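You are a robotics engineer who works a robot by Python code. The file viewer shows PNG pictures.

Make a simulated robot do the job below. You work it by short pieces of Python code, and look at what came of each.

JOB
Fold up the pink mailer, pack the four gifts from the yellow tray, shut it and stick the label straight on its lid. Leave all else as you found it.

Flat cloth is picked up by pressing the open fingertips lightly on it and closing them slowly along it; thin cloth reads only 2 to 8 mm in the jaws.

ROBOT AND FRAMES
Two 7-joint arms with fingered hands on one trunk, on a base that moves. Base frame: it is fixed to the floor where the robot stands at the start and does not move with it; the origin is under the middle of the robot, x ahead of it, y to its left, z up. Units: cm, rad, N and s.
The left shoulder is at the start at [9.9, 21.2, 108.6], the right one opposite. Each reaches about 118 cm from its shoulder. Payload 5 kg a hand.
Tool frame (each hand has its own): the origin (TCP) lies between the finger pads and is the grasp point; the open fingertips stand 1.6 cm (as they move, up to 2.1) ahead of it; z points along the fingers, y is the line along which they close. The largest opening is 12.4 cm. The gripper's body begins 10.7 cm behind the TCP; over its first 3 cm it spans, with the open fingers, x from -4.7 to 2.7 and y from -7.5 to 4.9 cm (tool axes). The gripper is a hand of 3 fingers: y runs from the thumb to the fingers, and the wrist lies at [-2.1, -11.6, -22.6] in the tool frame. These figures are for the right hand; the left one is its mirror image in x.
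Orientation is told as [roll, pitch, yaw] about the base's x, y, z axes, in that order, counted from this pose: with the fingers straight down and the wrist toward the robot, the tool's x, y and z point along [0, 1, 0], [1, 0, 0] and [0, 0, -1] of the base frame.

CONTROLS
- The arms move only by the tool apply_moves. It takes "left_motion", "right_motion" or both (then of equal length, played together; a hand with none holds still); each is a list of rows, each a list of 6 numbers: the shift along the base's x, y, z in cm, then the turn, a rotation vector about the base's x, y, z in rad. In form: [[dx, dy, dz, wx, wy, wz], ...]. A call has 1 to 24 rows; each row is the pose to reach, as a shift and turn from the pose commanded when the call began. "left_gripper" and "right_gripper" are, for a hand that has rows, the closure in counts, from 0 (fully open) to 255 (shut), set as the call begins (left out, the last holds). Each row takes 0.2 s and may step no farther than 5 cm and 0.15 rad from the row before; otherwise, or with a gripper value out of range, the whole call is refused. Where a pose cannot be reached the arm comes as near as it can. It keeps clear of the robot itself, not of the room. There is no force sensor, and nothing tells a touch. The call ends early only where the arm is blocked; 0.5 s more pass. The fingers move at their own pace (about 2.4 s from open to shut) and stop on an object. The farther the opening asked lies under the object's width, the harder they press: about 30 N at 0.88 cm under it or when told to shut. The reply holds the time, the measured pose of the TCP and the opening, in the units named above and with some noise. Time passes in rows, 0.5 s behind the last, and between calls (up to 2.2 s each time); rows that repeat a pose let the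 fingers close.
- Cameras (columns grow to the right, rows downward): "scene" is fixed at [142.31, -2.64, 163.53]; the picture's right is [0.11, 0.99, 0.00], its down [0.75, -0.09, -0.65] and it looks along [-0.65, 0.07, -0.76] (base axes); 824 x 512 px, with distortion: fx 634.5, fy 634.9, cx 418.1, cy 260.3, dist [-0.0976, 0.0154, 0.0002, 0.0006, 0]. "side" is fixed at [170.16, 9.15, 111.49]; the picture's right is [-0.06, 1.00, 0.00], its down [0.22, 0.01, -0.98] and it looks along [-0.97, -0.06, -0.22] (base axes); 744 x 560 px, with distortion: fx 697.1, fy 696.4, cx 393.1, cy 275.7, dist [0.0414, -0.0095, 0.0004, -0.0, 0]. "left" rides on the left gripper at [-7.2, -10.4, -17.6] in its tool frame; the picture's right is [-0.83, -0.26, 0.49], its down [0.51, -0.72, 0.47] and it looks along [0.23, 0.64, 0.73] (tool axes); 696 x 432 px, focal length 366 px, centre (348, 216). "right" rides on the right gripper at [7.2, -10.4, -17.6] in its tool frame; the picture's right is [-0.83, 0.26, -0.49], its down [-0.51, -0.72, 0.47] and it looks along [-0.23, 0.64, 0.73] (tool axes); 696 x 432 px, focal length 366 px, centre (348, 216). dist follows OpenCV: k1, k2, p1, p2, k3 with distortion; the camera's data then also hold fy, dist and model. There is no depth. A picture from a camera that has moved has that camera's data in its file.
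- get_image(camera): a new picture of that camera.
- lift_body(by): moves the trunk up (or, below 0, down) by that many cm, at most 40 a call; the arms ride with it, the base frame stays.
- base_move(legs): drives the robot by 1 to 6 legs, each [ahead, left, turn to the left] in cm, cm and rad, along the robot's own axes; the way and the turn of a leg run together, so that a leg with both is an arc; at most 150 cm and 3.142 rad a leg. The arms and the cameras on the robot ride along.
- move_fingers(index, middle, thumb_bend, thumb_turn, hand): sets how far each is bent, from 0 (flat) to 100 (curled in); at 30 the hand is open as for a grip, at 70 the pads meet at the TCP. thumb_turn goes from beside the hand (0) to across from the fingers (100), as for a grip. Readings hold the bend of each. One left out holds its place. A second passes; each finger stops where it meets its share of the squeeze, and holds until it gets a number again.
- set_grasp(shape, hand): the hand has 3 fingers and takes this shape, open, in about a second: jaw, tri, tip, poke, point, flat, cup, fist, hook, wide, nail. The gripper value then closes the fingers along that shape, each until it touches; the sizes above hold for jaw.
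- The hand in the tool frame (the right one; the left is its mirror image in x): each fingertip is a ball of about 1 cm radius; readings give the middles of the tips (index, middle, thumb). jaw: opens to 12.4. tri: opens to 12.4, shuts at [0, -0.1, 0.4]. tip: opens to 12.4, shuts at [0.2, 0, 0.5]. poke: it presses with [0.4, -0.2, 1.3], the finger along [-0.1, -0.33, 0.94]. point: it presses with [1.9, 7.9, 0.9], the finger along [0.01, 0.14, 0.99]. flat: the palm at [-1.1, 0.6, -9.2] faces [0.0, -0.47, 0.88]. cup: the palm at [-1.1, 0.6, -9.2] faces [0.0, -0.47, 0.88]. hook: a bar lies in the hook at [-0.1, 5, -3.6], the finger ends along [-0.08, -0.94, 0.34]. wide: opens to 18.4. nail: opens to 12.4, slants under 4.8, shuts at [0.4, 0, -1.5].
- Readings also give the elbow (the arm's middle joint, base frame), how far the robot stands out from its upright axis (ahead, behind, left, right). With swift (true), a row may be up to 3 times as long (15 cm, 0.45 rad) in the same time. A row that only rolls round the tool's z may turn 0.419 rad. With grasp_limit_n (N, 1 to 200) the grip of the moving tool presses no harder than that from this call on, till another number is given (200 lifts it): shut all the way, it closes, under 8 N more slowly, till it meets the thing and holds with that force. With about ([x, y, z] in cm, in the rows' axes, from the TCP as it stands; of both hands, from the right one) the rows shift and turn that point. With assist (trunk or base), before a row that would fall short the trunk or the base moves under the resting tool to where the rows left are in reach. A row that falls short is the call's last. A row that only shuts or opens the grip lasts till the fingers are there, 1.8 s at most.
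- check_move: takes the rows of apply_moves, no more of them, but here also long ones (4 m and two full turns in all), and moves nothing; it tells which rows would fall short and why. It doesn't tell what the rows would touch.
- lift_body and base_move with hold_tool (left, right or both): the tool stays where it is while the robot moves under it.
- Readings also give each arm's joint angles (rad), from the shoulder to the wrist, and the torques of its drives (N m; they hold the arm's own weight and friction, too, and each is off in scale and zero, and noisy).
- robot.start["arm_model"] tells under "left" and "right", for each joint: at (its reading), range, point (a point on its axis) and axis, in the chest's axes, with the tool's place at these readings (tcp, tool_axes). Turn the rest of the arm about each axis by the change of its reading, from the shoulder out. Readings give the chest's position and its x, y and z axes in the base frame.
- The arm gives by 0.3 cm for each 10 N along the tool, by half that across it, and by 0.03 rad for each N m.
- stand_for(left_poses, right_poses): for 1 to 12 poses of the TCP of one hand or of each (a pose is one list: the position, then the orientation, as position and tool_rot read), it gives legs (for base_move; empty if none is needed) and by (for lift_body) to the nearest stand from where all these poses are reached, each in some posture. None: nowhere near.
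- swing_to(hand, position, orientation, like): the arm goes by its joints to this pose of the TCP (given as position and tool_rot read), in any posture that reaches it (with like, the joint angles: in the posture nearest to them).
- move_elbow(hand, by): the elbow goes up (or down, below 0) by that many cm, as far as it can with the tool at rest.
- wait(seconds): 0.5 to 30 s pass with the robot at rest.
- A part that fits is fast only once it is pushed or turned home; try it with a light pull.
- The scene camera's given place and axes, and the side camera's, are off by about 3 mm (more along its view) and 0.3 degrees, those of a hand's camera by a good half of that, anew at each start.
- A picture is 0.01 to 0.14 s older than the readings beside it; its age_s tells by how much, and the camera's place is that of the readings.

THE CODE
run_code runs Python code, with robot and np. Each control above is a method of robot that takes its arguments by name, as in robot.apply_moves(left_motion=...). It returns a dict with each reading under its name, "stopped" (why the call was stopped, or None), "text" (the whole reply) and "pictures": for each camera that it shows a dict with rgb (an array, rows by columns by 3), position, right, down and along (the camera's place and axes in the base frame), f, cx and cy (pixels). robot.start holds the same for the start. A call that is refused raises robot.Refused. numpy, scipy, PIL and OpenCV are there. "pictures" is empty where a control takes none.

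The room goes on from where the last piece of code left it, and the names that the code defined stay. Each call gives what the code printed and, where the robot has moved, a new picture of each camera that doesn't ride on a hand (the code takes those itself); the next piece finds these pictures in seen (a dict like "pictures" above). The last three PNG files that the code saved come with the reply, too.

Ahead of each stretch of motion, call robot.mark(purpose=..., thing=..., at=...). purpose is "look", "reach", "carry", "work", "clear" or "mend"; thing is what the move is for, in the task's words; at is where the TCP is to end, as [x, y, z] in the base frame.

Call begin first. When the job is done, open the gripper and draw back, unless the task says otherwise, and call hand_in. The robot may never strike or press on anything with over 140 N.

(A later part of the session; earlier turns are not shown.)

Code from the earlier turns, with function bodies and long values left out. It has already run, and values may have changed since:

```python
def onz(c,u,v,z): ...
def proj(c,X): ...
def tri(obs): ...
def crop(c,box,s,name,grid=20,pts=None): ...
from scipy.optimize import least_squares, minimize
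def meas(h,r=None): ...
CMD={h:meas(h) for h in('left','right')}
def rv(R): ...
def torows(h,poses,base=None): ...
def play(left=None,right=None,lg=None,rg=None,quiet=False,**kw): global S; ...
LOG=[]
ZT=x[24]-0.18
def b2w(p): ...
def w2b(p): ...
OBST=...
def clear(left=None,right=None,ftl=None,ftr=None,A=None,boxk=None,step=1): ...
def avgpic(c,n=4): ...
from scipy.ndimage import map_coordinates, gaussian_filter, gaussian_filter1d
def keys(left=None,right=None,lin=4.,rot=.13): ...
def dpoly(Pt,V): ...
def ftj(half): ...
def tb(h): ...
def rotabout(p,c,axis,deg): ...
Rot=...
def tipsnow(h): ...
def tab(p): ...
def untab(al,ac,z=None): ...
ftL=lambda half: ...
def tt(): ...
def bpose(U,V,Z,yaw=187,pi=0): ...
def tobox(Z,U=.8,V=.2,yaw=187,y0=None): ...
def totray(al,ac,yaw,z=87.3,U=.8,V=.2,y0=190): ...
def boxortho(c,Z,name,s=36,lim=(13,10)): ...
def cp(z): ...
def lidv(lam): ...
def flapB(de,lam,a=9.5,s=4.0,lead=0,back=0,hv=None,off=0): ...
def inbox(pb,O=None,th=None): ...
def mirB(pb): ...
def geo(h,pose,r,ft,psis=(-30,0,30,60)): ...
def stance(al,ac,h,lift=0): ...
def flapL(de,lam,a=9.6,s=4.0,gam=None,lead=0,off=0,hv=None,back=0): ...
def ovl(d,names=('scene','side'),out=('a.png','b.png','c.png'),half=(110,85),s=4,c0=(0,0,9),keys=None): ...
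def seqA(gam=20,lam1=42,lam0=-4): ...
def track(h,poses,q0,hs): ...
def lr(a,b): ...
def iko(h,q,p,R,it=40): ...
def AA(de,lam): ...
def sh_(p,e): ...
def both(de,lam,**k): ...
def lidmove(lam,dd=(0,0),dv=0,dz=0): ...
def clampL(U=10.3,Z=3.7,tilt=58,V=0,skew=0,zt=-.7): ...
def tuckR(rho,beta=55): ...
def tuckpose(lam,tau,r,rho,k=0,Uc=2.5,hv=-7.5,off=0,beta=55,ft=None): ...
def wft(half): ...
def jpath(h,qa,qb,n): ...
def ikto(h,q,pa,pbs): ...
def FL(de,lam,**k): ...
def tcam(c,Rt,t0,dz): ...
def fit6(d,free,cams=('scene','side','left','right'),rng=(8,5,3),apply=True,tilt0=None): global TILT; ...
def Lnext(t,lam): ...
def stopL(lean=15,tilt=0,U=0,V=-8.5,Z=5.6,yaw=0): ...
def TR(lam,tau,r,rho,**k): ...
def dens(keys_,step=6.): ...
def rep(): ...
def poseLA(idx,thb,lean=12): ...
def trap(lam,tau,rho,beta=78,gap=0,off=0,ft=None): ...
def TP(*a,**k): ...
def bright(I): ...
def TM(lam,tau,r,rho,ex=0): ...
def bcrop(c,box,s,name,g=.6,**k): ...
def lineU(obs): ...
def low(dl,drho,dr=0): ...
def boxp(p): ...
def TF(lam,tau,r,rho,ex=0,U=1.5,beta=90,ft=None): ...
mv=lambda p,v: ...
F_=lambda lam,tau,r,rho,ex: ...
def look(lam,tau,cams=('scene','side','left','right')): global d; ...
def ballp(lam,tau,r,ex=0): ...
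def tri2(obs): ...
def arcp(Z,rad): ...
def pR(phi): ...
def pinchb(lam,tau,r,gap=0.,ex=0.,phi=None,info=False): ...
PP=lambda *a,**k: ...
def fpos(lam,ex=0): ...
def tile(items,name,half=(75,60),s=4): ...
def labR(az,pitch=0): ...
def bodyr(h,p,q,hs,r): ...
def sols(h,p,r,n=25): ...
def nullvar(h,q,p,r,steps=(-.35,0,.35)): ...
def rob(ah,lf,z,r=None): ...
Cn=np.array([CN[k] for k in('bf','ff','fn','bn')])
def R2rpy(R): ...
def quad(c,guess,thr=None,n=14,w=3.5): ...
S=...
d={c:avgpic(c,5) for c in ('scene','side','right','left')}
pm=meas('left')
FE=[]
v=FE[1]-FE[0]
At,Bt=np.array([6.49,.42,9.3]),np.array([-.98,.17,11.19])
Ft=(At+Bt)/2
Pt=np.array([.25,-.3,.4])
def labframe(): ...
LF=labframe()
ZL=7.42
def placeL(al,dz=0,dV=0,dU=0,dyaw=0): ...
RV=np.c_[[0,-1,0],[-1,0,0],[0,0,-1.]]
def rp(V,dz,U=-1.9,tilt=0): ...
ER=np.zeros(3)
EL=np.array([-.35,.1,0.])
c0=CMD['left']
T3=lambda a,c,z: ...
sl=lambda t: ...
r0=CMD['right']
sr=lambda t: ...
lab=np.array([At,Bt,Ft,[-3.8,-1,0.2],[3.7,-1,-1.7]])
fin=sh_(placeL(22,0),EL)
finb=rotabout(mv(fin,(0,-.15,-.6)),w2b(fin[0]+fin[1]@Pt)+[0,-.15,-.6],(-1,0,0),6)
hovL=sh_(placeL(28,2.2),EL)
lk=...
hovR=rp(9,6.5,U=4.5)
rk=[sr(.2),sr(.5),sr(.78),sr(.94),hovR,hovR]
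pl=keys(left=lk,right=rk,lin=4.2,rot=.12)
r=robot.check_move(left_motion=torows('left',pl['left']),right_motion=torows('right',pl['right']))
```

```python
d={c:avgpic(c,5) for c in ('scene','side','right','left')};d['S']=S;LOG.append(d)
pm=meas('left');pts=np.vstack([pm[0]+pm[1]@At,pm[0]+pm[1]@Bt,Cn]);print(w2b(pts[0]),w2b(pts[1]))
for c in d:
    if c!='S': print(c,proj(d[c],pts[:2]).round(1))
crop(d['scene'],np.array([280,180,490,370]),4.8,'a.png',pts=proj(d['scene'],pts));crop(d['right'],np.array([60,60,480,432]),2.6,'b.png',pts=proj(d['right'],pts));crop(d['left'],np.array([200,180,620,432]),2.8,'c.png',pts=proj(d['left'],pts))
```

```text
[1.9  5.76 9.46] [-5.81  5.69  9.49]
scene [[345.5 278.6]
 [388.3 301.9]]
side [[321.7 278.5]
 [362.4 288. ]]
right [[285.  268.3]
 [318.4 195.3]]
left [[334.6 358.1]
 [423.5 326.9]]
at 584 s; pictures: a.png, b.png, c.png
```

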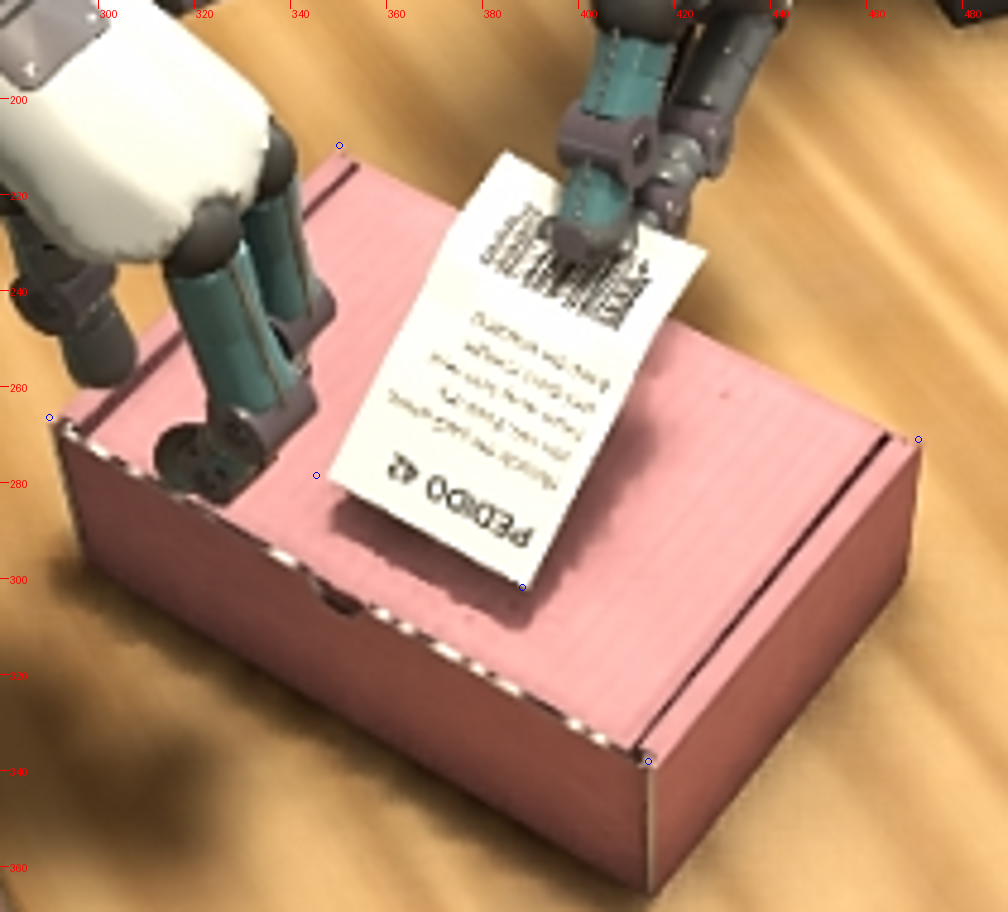

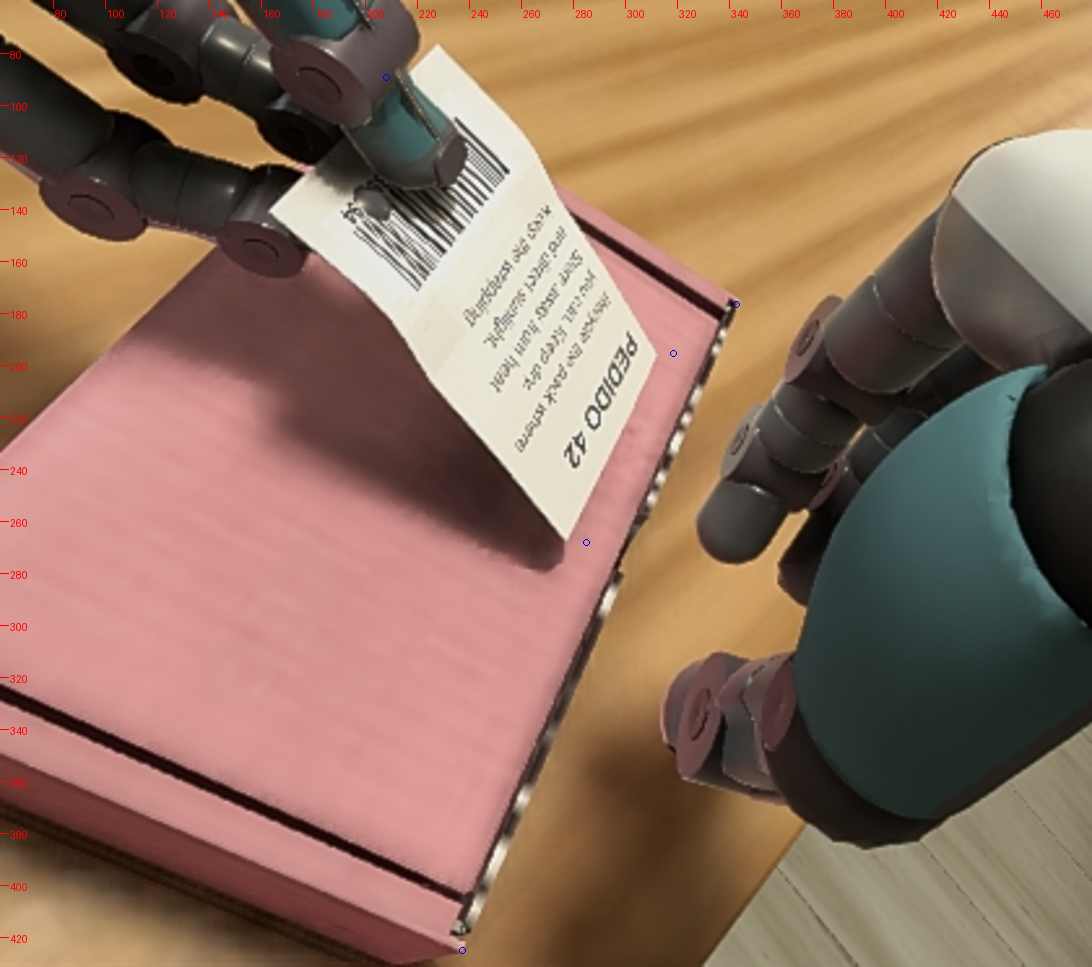

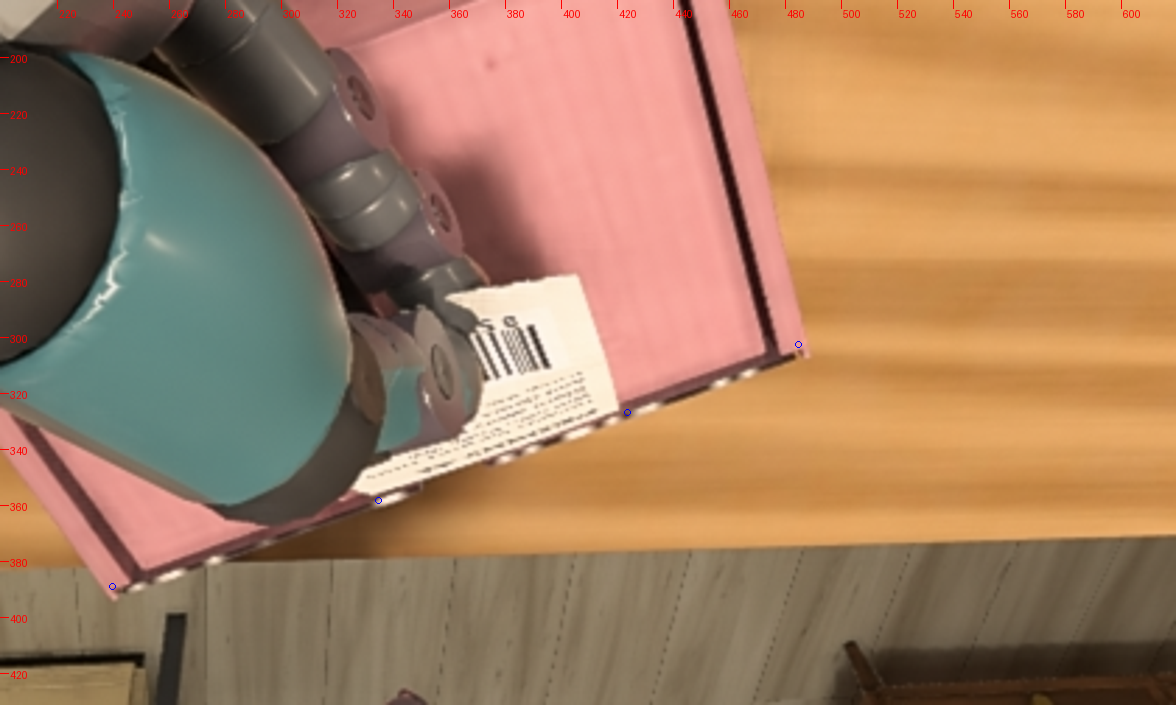

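```python
G={'scene':[(348,279),(389.3,302.2),(426.5,232),(385,210.8)],'right':[(277,267),(312,195.5),(227.7,76.7),(163.5,140.5)],'side':[(324,280),(364.5,290),(413,235),(378,226)]}
def corner(c,p,p1,p2,L=22,w=3):
    """refine corner p from the two edges toward p1,p2"""
    im=gaussian_filter(c['rgb'][...,1].astype(float),.5);p=np.array(p,float);H_=[];cen=(np.array(p1)+p2)/2
    for q in(p1,p2):
        t=np.array(q)-p;l=min(L,np.linalg.norm(t)*.6);t/=np.linalg.norm(t);nn=np.array([t[1],-t[0]]);nn*=np.sign(nn@(p-cen));P_=[]
        for s in np.linspace(3,l,12):
            x=p+t*s;ss=np.arange(-w,w+.01,.1);v=map_coordinates(im,[x[1]+nn[1]*ss,x[0]+nn[0]*ss],order=1);gr=-np.gradient(v);k=gr.argmax();wg=np.clip(gr-gr[k]*.5,0,None)*(np.abs(ss-ss[k])<1.5);P_.append((s,(wg*ss).sum()/(wg.sum()+1e-9)))
        P_=np.array(P_);x=least_squares(lambda x:x[0]+x[1]*P_[:,0]-P_[:,1],[np.median(P_[:,1]),0],loss='cauchy',f_scale=.3).x
        H_.append(np.cross([*(p+nn*x[0]),1],[*(p+t*10+nn*(x[0]+10*x[1])),1]))
    o=np.cross(*H_);return o[:2]/o[2]
def labcorners(G,show_=True):
    out=[];G2={c:[corner(d[c],g[i],g[i-1],g[(i+1)%4]) for i in range(4)] for c,g in G.items()}
    for i,nm in enumerate('ABCD'):
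        X,e=tri([(d[c],*G2[c][i]) for c in G]);out.append(w2b(X));print(nm,w2b(X).round(2),e)
    o=np.array(out);v=o[0]-o[1];ax=(o[0]+o[1]-o[2]-o[3])/2
    print('edge yaw %.2f'%np.degrees(np.arctan2(v[1],v[0])),'axis yaw %.2f'%-np.degrees(np.arctan2(ax[0],ax[1])),'edge mid',((o[0]+o[1])/2).round(2),'len %.2f wid %.2f'%(np.linalg.norm(ax),np.linalg.norm(v)))
    return o,G2
LCb,G2=labcorners(G)
crop(d['side'],np.array([305,205,445,310]),7,'a.png',pts=G2['side']);crop(d['scene'],np.array([330,200,440,320]),7.5,'b.png',pts=G2['scene']);crop(d['right'],np.array([150,60,340,280]),4,'c.png',pts=G2['right'])
for c in('scene','right'): print(c,[w2b(onz(d[c],*G2[c][i],ZT+LCb[:2,2].mean())).round(2) for i in(0,1)])
# front wall top as the right camera sees it
print([w2b(onz(d['right'],u,v,ZT+7.4)).round(2) for u,v in((341.5,176),(237,417),(293,289))])
```

```text
A [1.92 5.33 9.07] [0.07, 0.04, 0.07]
B [-5.74  5.32  9.09] [0.04, 0.03, 0.05]
C [-5.42 -4.11 15.12] [0.3, 0.32, 0.55]
D [ 2.04 -4.19 15.25] [0.16, 0.19, 0.32]
edge yaw 0.04 axis yaw 1.34 edge mid [-1.91  5.32  9.08] len 11.27 wid 7.67
scene [array([1.86, 5.4 , 9.08]), array([-5.76,  5.36,  9.08])]
right [array([1.97, 5.3 , 9.08]), array([-5.73,  5.31,  9.08])]
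[array([-11.53,   7.34,   7.4 ]), array([11.27,  7.33,  7.4 ]), array([1.99, 7.37, 7.4 ])]
at 584 s; pictures: a.png, b.png, c.png
```

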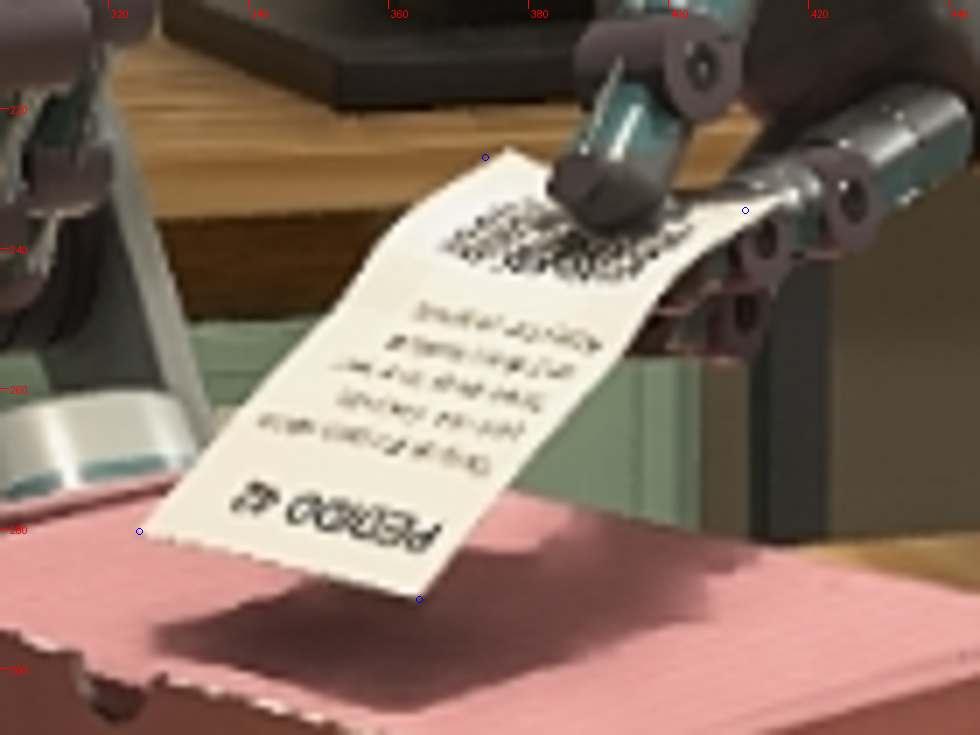

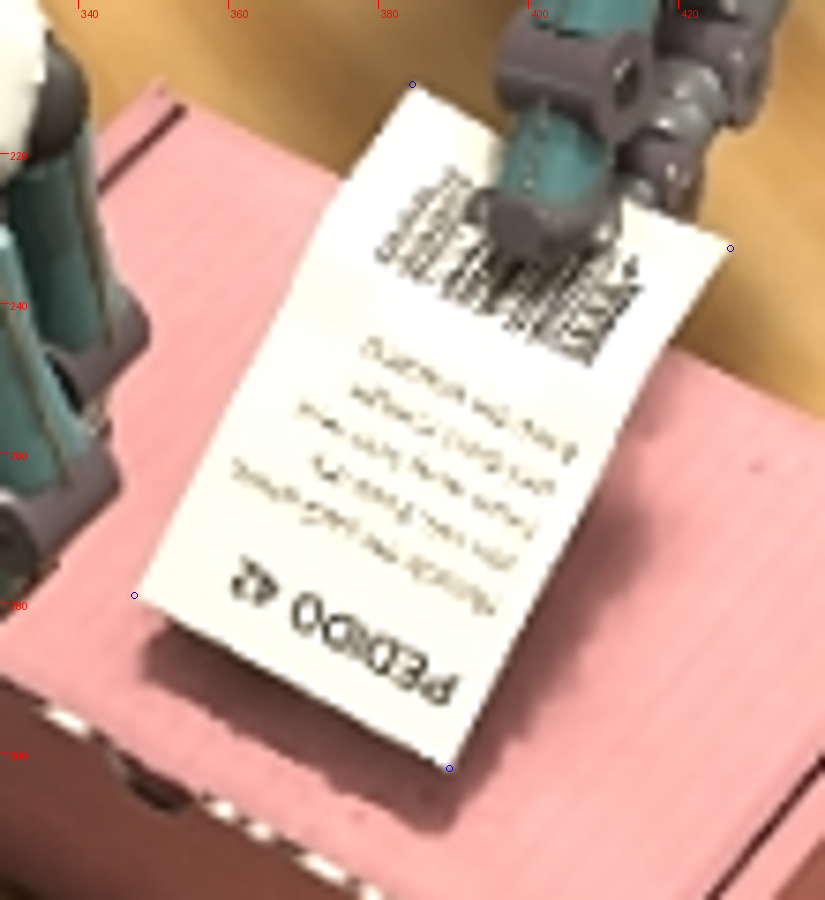

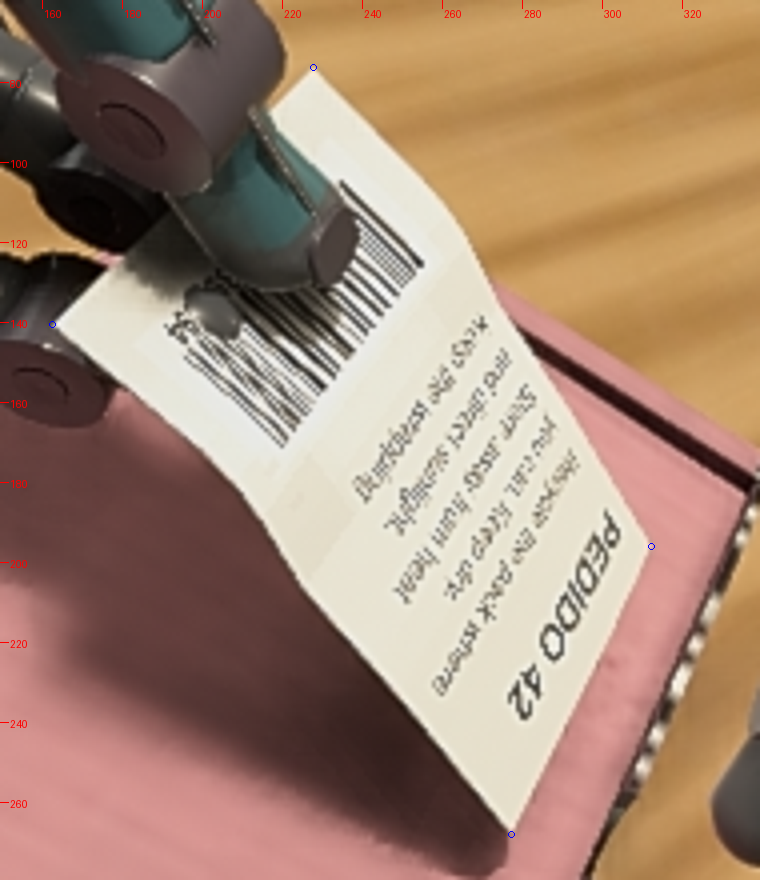

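```python
c0=CMD['left'];pm=meas('left');Pb=w2b(pm[0]+pm[1]@Pt);print(Pb)
k1=mv(c0,(0,.27,-.9));k2=mv(c0,(0,.27,-1.75));
k3=mv(rotabout(c0,Pb,(-1,0,0),2),(0,-.02,-2.35));k4=mv(rotabout(c0,Pb,(-1,0,0),4),(0,-.3,-2.9))
ZL=7.3;ER=np.array([-.05,-.03,-.1])
rk=[rp(8.2,5.5,U=2.8),rp(7,4,U=.8),rp(5.9,2.7,U=-1),rp(5.1,1.7)]
clear(left=[k1,k2,k3,k4],right=rk,boxk=['lid','back'])
robot.mark(purpose='carry',thing='label',at=k4[0].tolist())
play(left=[k1,k2,k3,k4],right=rk)
d={c:avgpic(c,4) for c in ('scene','side','right','left')};d['S']=S;LOG.append(d)
tgt=b2w(np.array([[1.93,5.6,7.3],[-5.73,5.6,7.3],[-5.73,-5.9,7.45],[1.93,-5.9,7.45]]))
crop(d['side'],np.array([295,215,455,330]),6.5,'a.png',pts=proj(d['side'],tgt));crop(d['scene'],np.array([310,200,460,340]),6.5,'b.png',pts=proj(d['scene'],tgt));crop(d['right'],np.array([120,80,440,400]),3,'c.png',pts=proj(d['right'],tgt))
print(tb('left'),tb('right'))
```

```text
[-1.89 -3.27 14.24]
left q [ 1.96  0.45 -1.63  1.72 -1.88  1.1   0.29] elbow [ 28.43  33.9  118.15]
right q [ 1.74  0.91 -1.3   1.77  1.04 -1.07  0.6 ] elbow [ 66.2  -54.95 113.64]
{'l:lid': (0.9, 'middle', 3), 'l:back': (0.9, 'middle', 3), 'r:lid': (1.7, 'index', 3), 'L-R': (5.5, 'thumb', 'index', 3)}
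left [77.85  3.77 93.43] [-0.2   1.08  2.48] err [-0.14 -0.05 -0.1 ] 0.012 w 0.01 [70.0, 71.0, 69.0, 100.0] elb [28.32, 33.84, 117.94]
right [84.5 -2.3 92.6] [0.01 0.   0.86] err [-0.09  0.01 -0.15] 0.010 w 2.27 [62.0, 62.0, 63.0, 100.0] elb [65.98, -54.91, 113.63]
[[-3.09 -3.93 10.86]
 [-0.69 -3.47 10.42]
 [-2.21 -3.11 12.2 ]] [[-3.93  4.08 10.06]
 [-4.15  6.51 10.06]
 [ 0.36  4.98 10.11]]
at 585 s; pictures: scene, side, a.png, b.png, c.png
```

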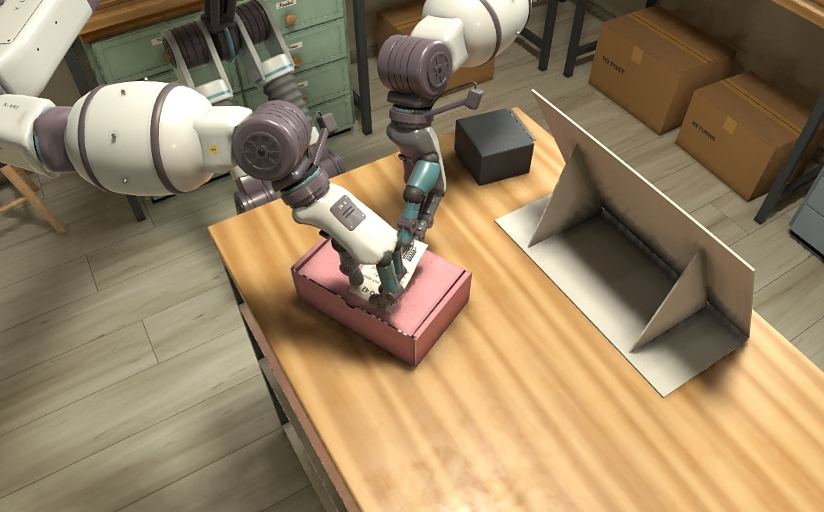

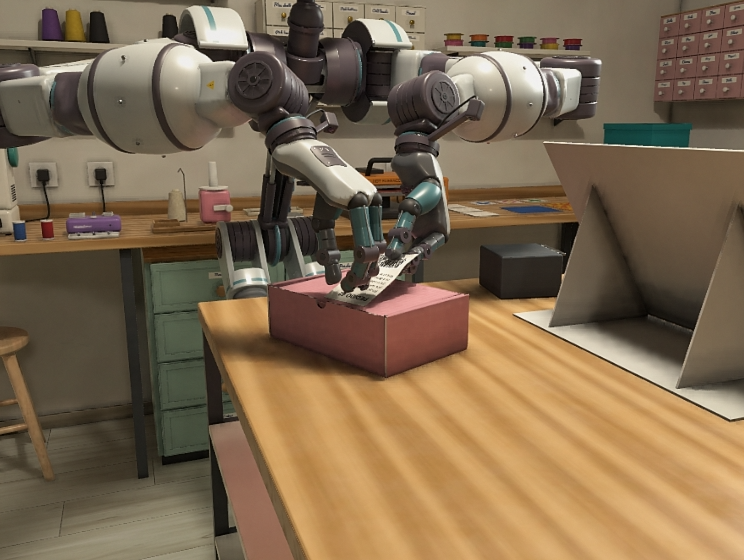

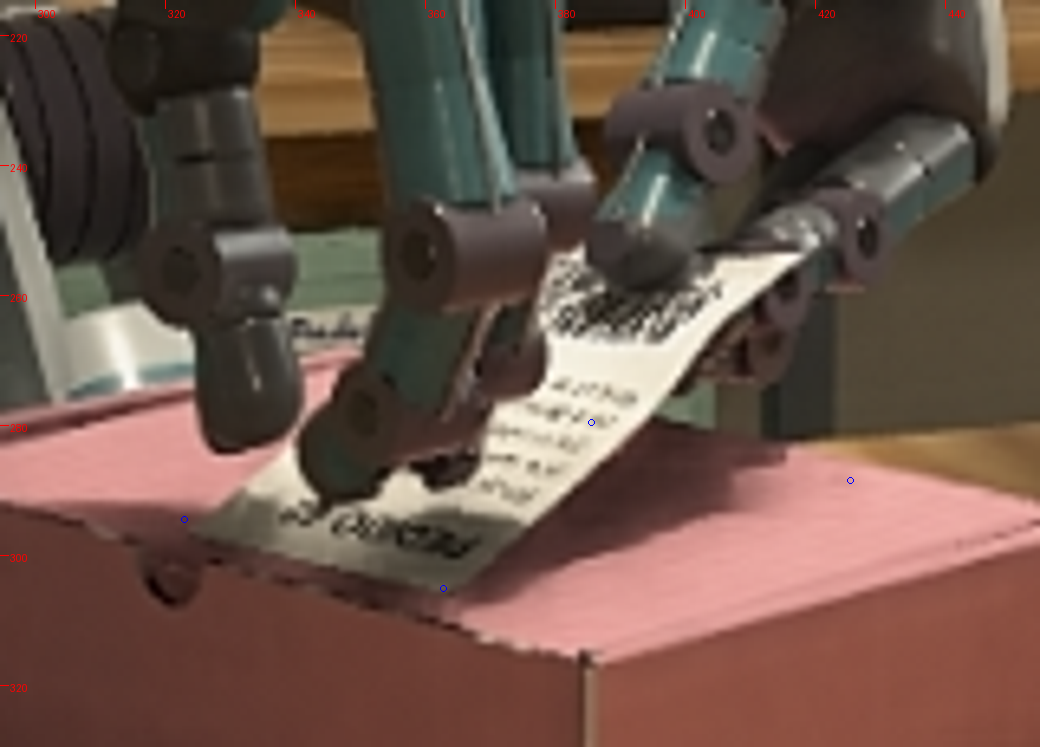

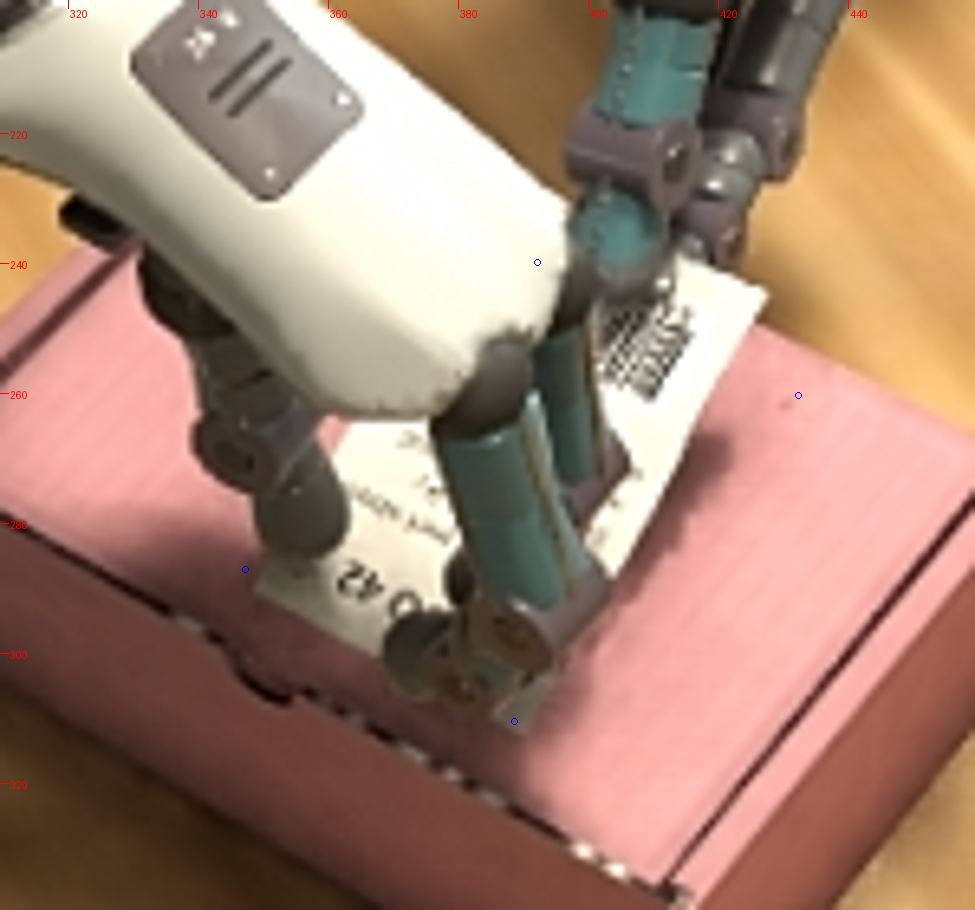

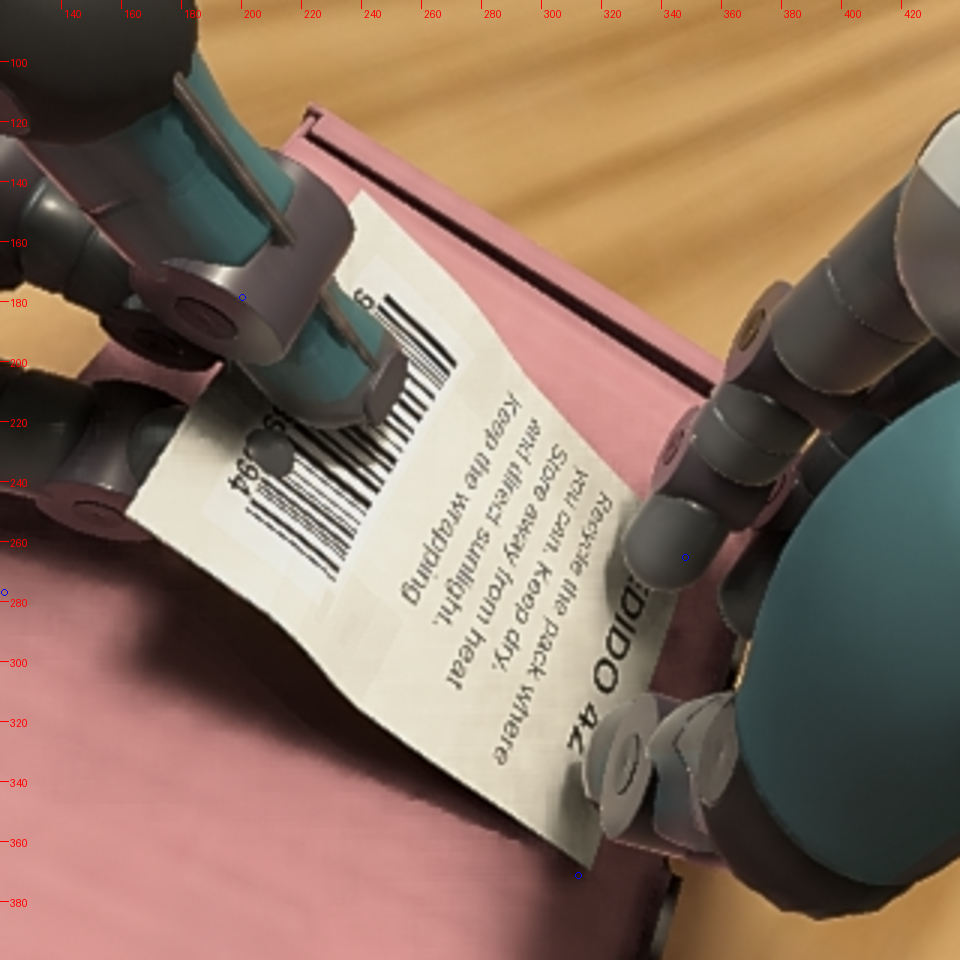

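```python
for nm,o in dict(A=[('scene',348.2,290),('right',315.8,369),('side',323.3,296.3)],B=[('scene',390,312.3),('side',363,306.3)]).items():
    X,e=tri([(d[c],u,v) for c,u,v in o]);print(nm,w2b(X).round(2),e)
print([w2b(onz(d['right'],u,v,ZT+7.2)).round(2) for u,v in((315.8,369),(326.5,343),(337.5,309),(346,282))])
print([w2b(onz(d['right'],u,v,ZT+7.4)).round(2) for u,v in((337,396),(343,372))])
```

```text
A [1.62 5.82 7.1 ] [0.04, 0.04, 0.04]
B [-6.02  5.76  7.22] [0.04, 0.04]
[array([1.69, 5.79, 7.2 ]), array([-0.  ,  5.92,  7.2 ]), array([-2.39,  5.92,  7.2 ]), array([-4.51,  5.89,  7.2 ])]
[array([2.59, 7.48, 7.4 ]), array([1.21, 7.44, 7.4 ])]
at 585 s; pictures: none, as the robot has not moved
```

```python
r0=CMD['right'];robot.mark(purpose='work',thing='label',at=mv(r0,(0,0,-2.1))[0].tolist())
play(right=[mv(r0,(-.15,0,-1.0)),mv(r0,(-.25,0,-1.7)),mv(r0,(-.25,0,-2.1))]);print(tb('right'),S['right_fingertips'])
d={c:avgpic(c,2) for c in ('scene','side','right','left')};d['S']=S;LOG.append(d)
crop(d['side'],np.array([295,215,455,330]),6.5,'a.png',pts=proj(d['side'],tgt));crop(d['right'],np.array([120,80,440,400]),3,'c.png',pts=proj(d['right'],tgt))
c0=CMD['left'];yb=boxp(c0)[1][:,1]
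lk=[mv(c0,-yb*.4),mv(c0,-yb*.75),mv(c0,-yb*.8+[0,-1.2,0]),mv(c0,-yb*.8+[0,-3,.1]),mv(c0,-yb*.8+[.8,-5.5,.8]),mv(c0,(4,-8,3.5)),mv(c0,(10,-9.5,6)),mv(c0,(15,-10,7))]
rowsL=keys(left=lk,lin=4)['left'];print(len(rowsL),tab(lk[-1][0]),lk[-1][0])
print(robot.check_move(left_motion=torows('left',rowsL))['text'][:60])
clear(left=rowsL,ftl=(np.array(ftj(2.0))*[-1,1,1]).tolist(),boxk=['lid','back'])
```

```text
right [84.78 -2.09 90.88] [ 0.01 -0.    0.86] err [0.02 0.04 0.23] 0.011 w 2.39 [63.0, 62.0, 62.0, 100.0] elb [66.29, -54.83, 113.07]
[[-4.27  4.15  8.35]
 [-4.5   6.58  8.35]
 [ 0.01  5.06  8.38]] [[0.94, 2.03, 0.44], [-1.49, 2.24, 0.42], [0.07, -2.26, 0.4]]
11 [12.23 26.86] [ 60.59  -0.88 100.53]
every row is in reach
left fingertips at the last pose, as n
left q [ 2.05  0.64 -1.59  2.23 -1.91  1.24  0.59] elbow [ 20.73  38.67 121.74]
{'l:table': (7.7, 'middle', 0), 'l:lid': (0.3, 'middle', 0), 'l:back': (0.3, 'middle', 0), 'L-R': (5.0, 'thumb', 'index', 1)}
at 586 s; pictures: scene, side, a.png, c.png
```

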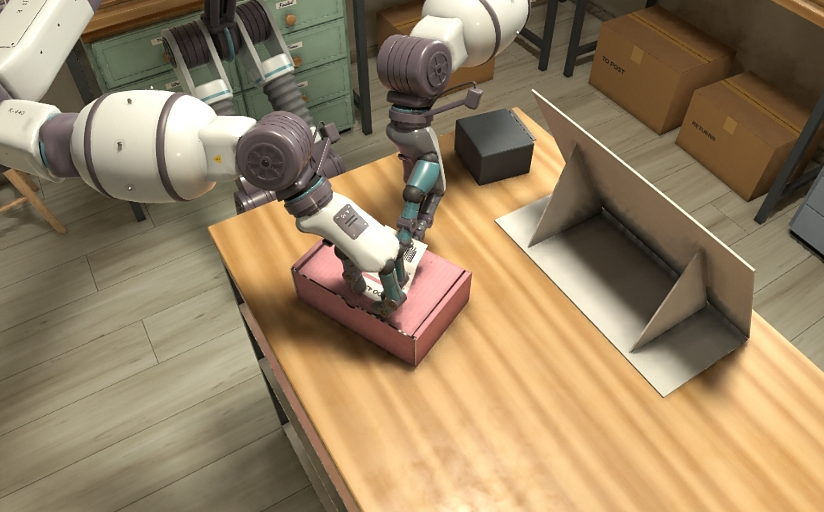

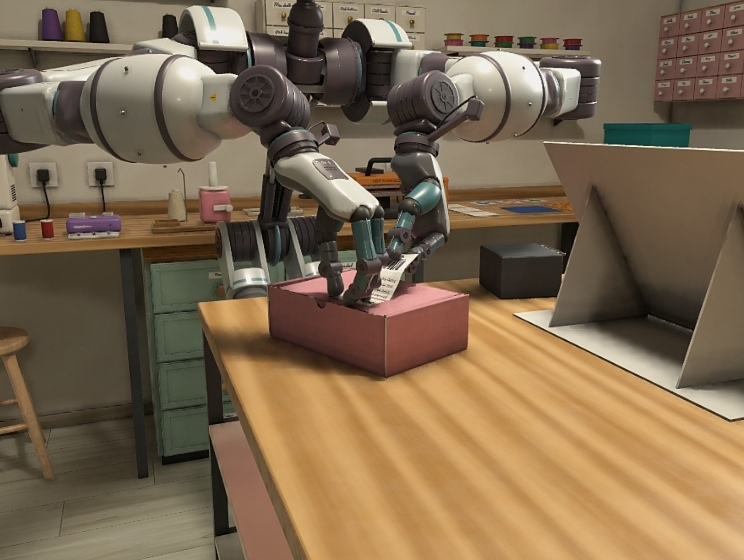

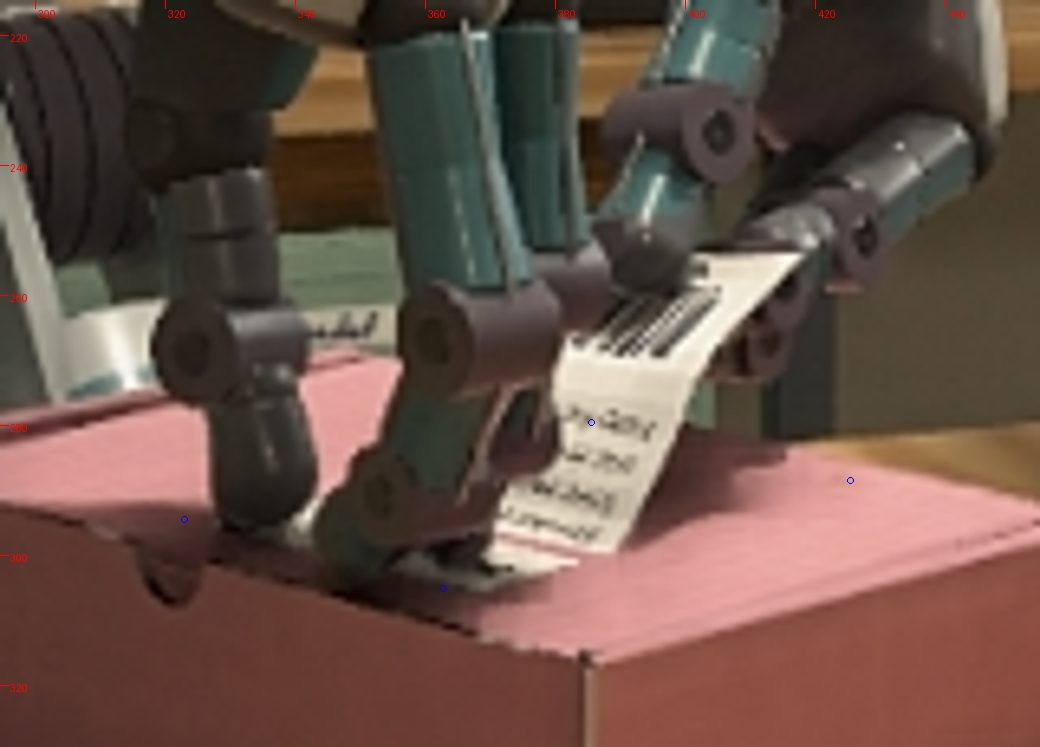

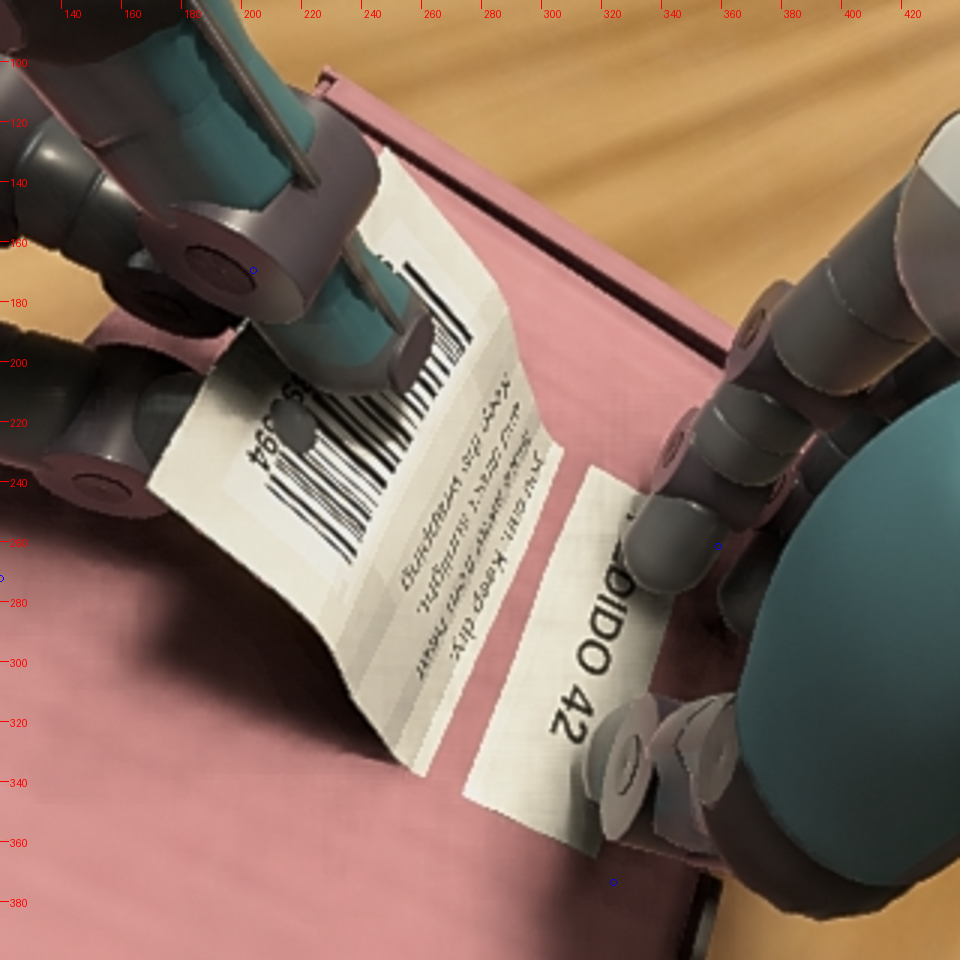

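```python
print([w2b(onz(d['right'],u,v,ZT+7.25)).round(2) for u,v in((318,366),(274,345),(316.5,234.5),(338.5,309))])
lk=[mv(c0,-yb*.3),mv(c0,-yb*.6),mv(c0,-yb*.75+[0,-.3,0]),mv(c0,-yb*.8+[0,-1.5,0]),mv(c0,-yb*.8+[0,-3.2,.1]),mv(c0,-yb*.8+[.8,-5.5,.8]),mv(c0,(3.5,-8,3)),mv(c0,(9,-10.5,5.5)),mv(c0,(13,-12.5,6.5))]
rowsL=keys(left=lk,lin=4.2)['left'];print(len(rowsL))
r=robot.check_move(left_motion=torows('left',rowsL));clear(left=rowsL,ftl=(np.array(ftj(2.0))*[-1,1,1]).tolist(),boxk=['lid','back'])
if r['text'].startswith('every row'):
    robot.mark(purpose='clear',thing='label',at=lk[-1][0].tolist())
    play(left=rowsL,lg=228);print(S['left_fingertips'])
    d={c:avgpic(c,3) for c in ('scene','side','right','left')};d['S']=S;LOG.append(d)
    crop(d['side'],np.array([295,215,455,330]),6.5,'a.png',pts=proj(d['side'],tgt));crop(d['scene'],np.array([310,200,460,340]),6.5,'b.png',pts=proj(d['scene'],tgt));crop(d['right'],np.array([100,80,420,400]),3,'c.png',pts=proj(d['right'],tgt))
```

```text
[array([1.69, 5.14, 7.25]), array([1.72, 2.4 , 7.25]), array([-5.93,  2.15,  7.25]), array([-1.92,  5.26,  7.25])]
12
left q [ 2.04  0.71 -1.59  2.23 -1.9   1.22  0.53] elbow [ 17.72  40.04 121.46]
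{'l:table': (7.6, 'middle', 0), 'l:lid': (0.2, 'middle', 0), 'l:back': (0.2, 'middle', 0), 'L-R': (5.0, 'thumb', 'index', 1)}
left [59.54  2.29 99.99] [-0.2   1.07  2.49] err [-0.49  0.02 -0.04] 0.013 w 2.03 [64.0, 64.0, 63.0, 100.0] elb [17.53, 39.99, 121.09]
[[-0.75, 1.91, 0.45], [1.47, 2.01, 0.32], [-0.02, -2.01, 0.25]]
at 589 s; pictures: scene, side, a.png, b.png, c.png
```

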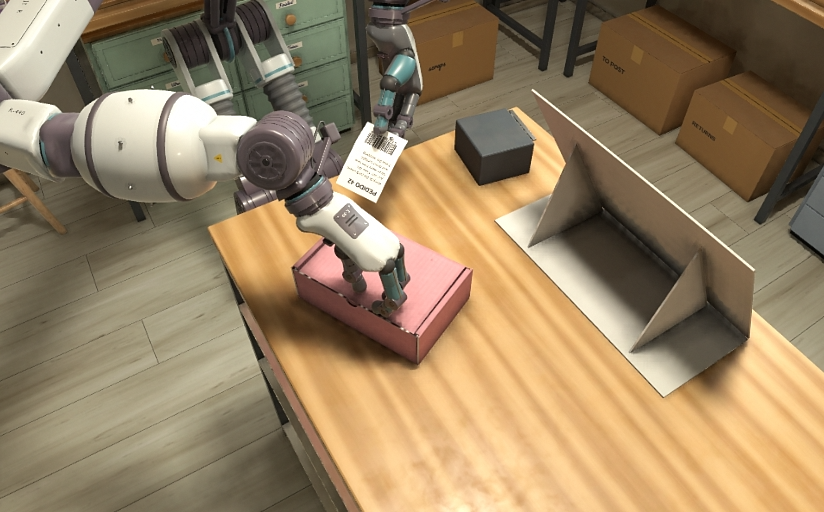

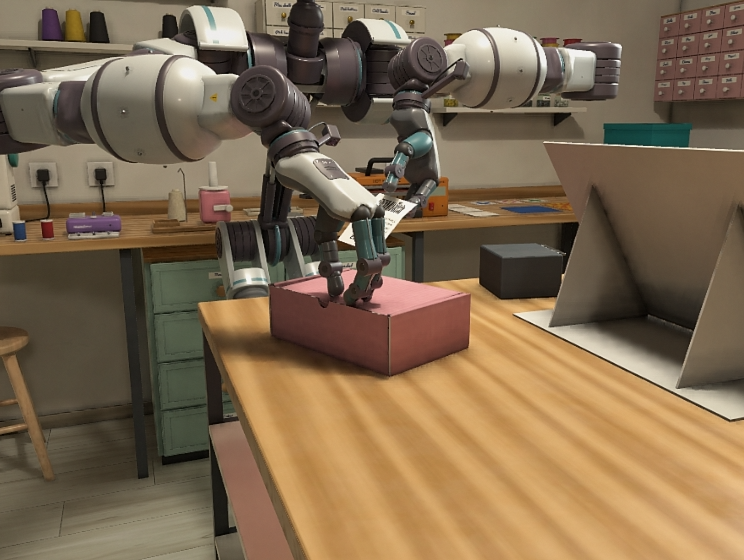

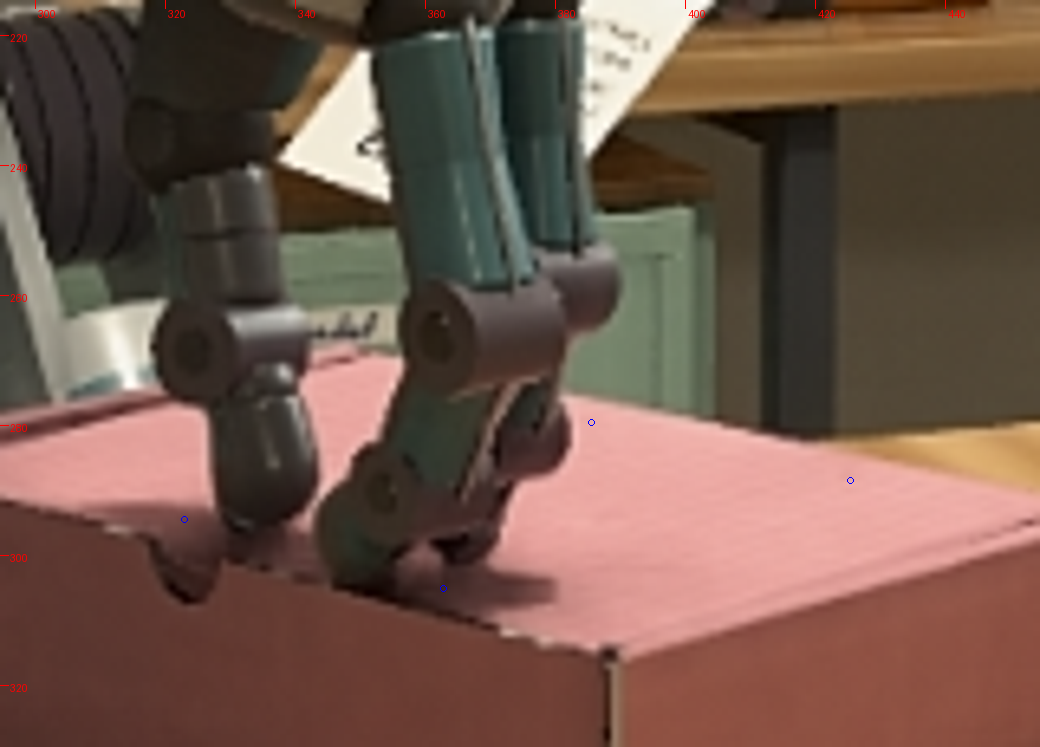

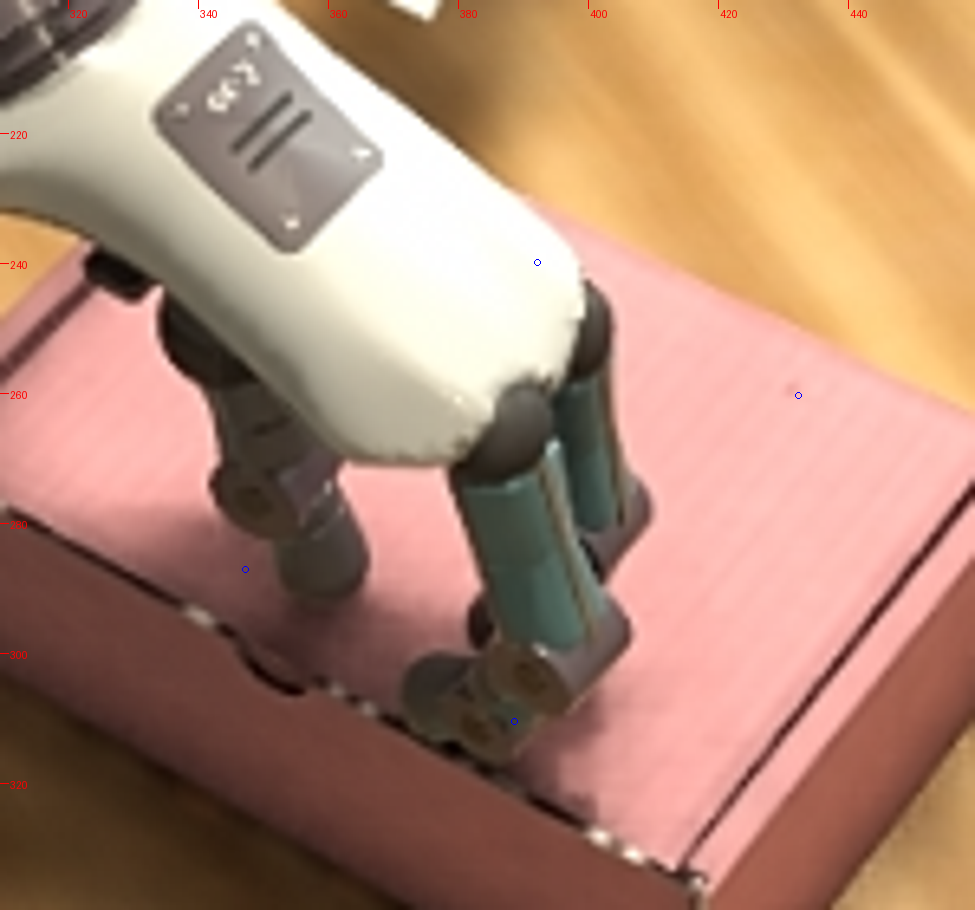

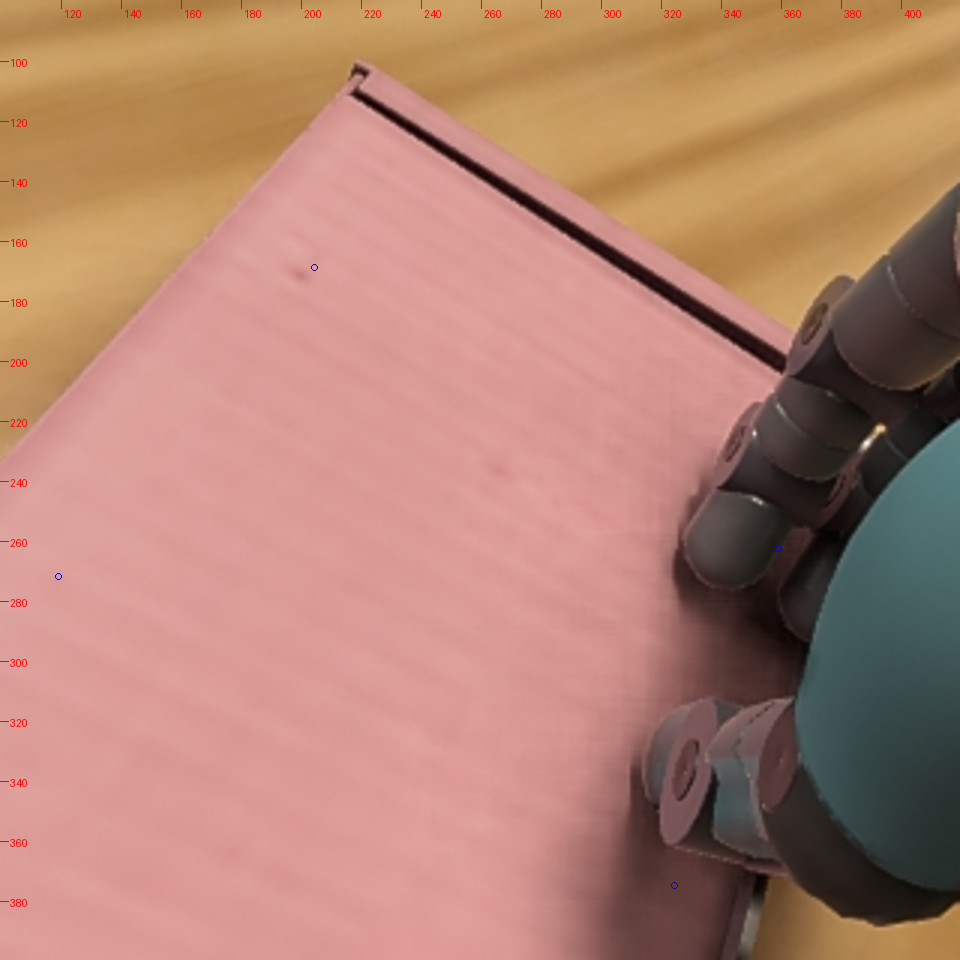

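```python
crop(d['left'],np.array([270,220,470,400]),5,'a.png');crop(d['scene'],np.array([325,95,425,210]),8,'b.png');crop(d['side'],np.array([330,160,460,260]),8,'c.png')
print(tb('left'),tipsnow('left'))
```

```text
[[ 10.3  -17.47  16.07]
 [ 12.48 -17.1   15.83]
 [ 10.94 -15.6   19.54]] [[ 10.08 -17.3   16.1 ]
 [ 12.37 -16.88  15.8 ]
 [ 10.84 -15.44  19.5 ]]
at 589 s; pictures: scene, side, a.png, b.png, c.png
```

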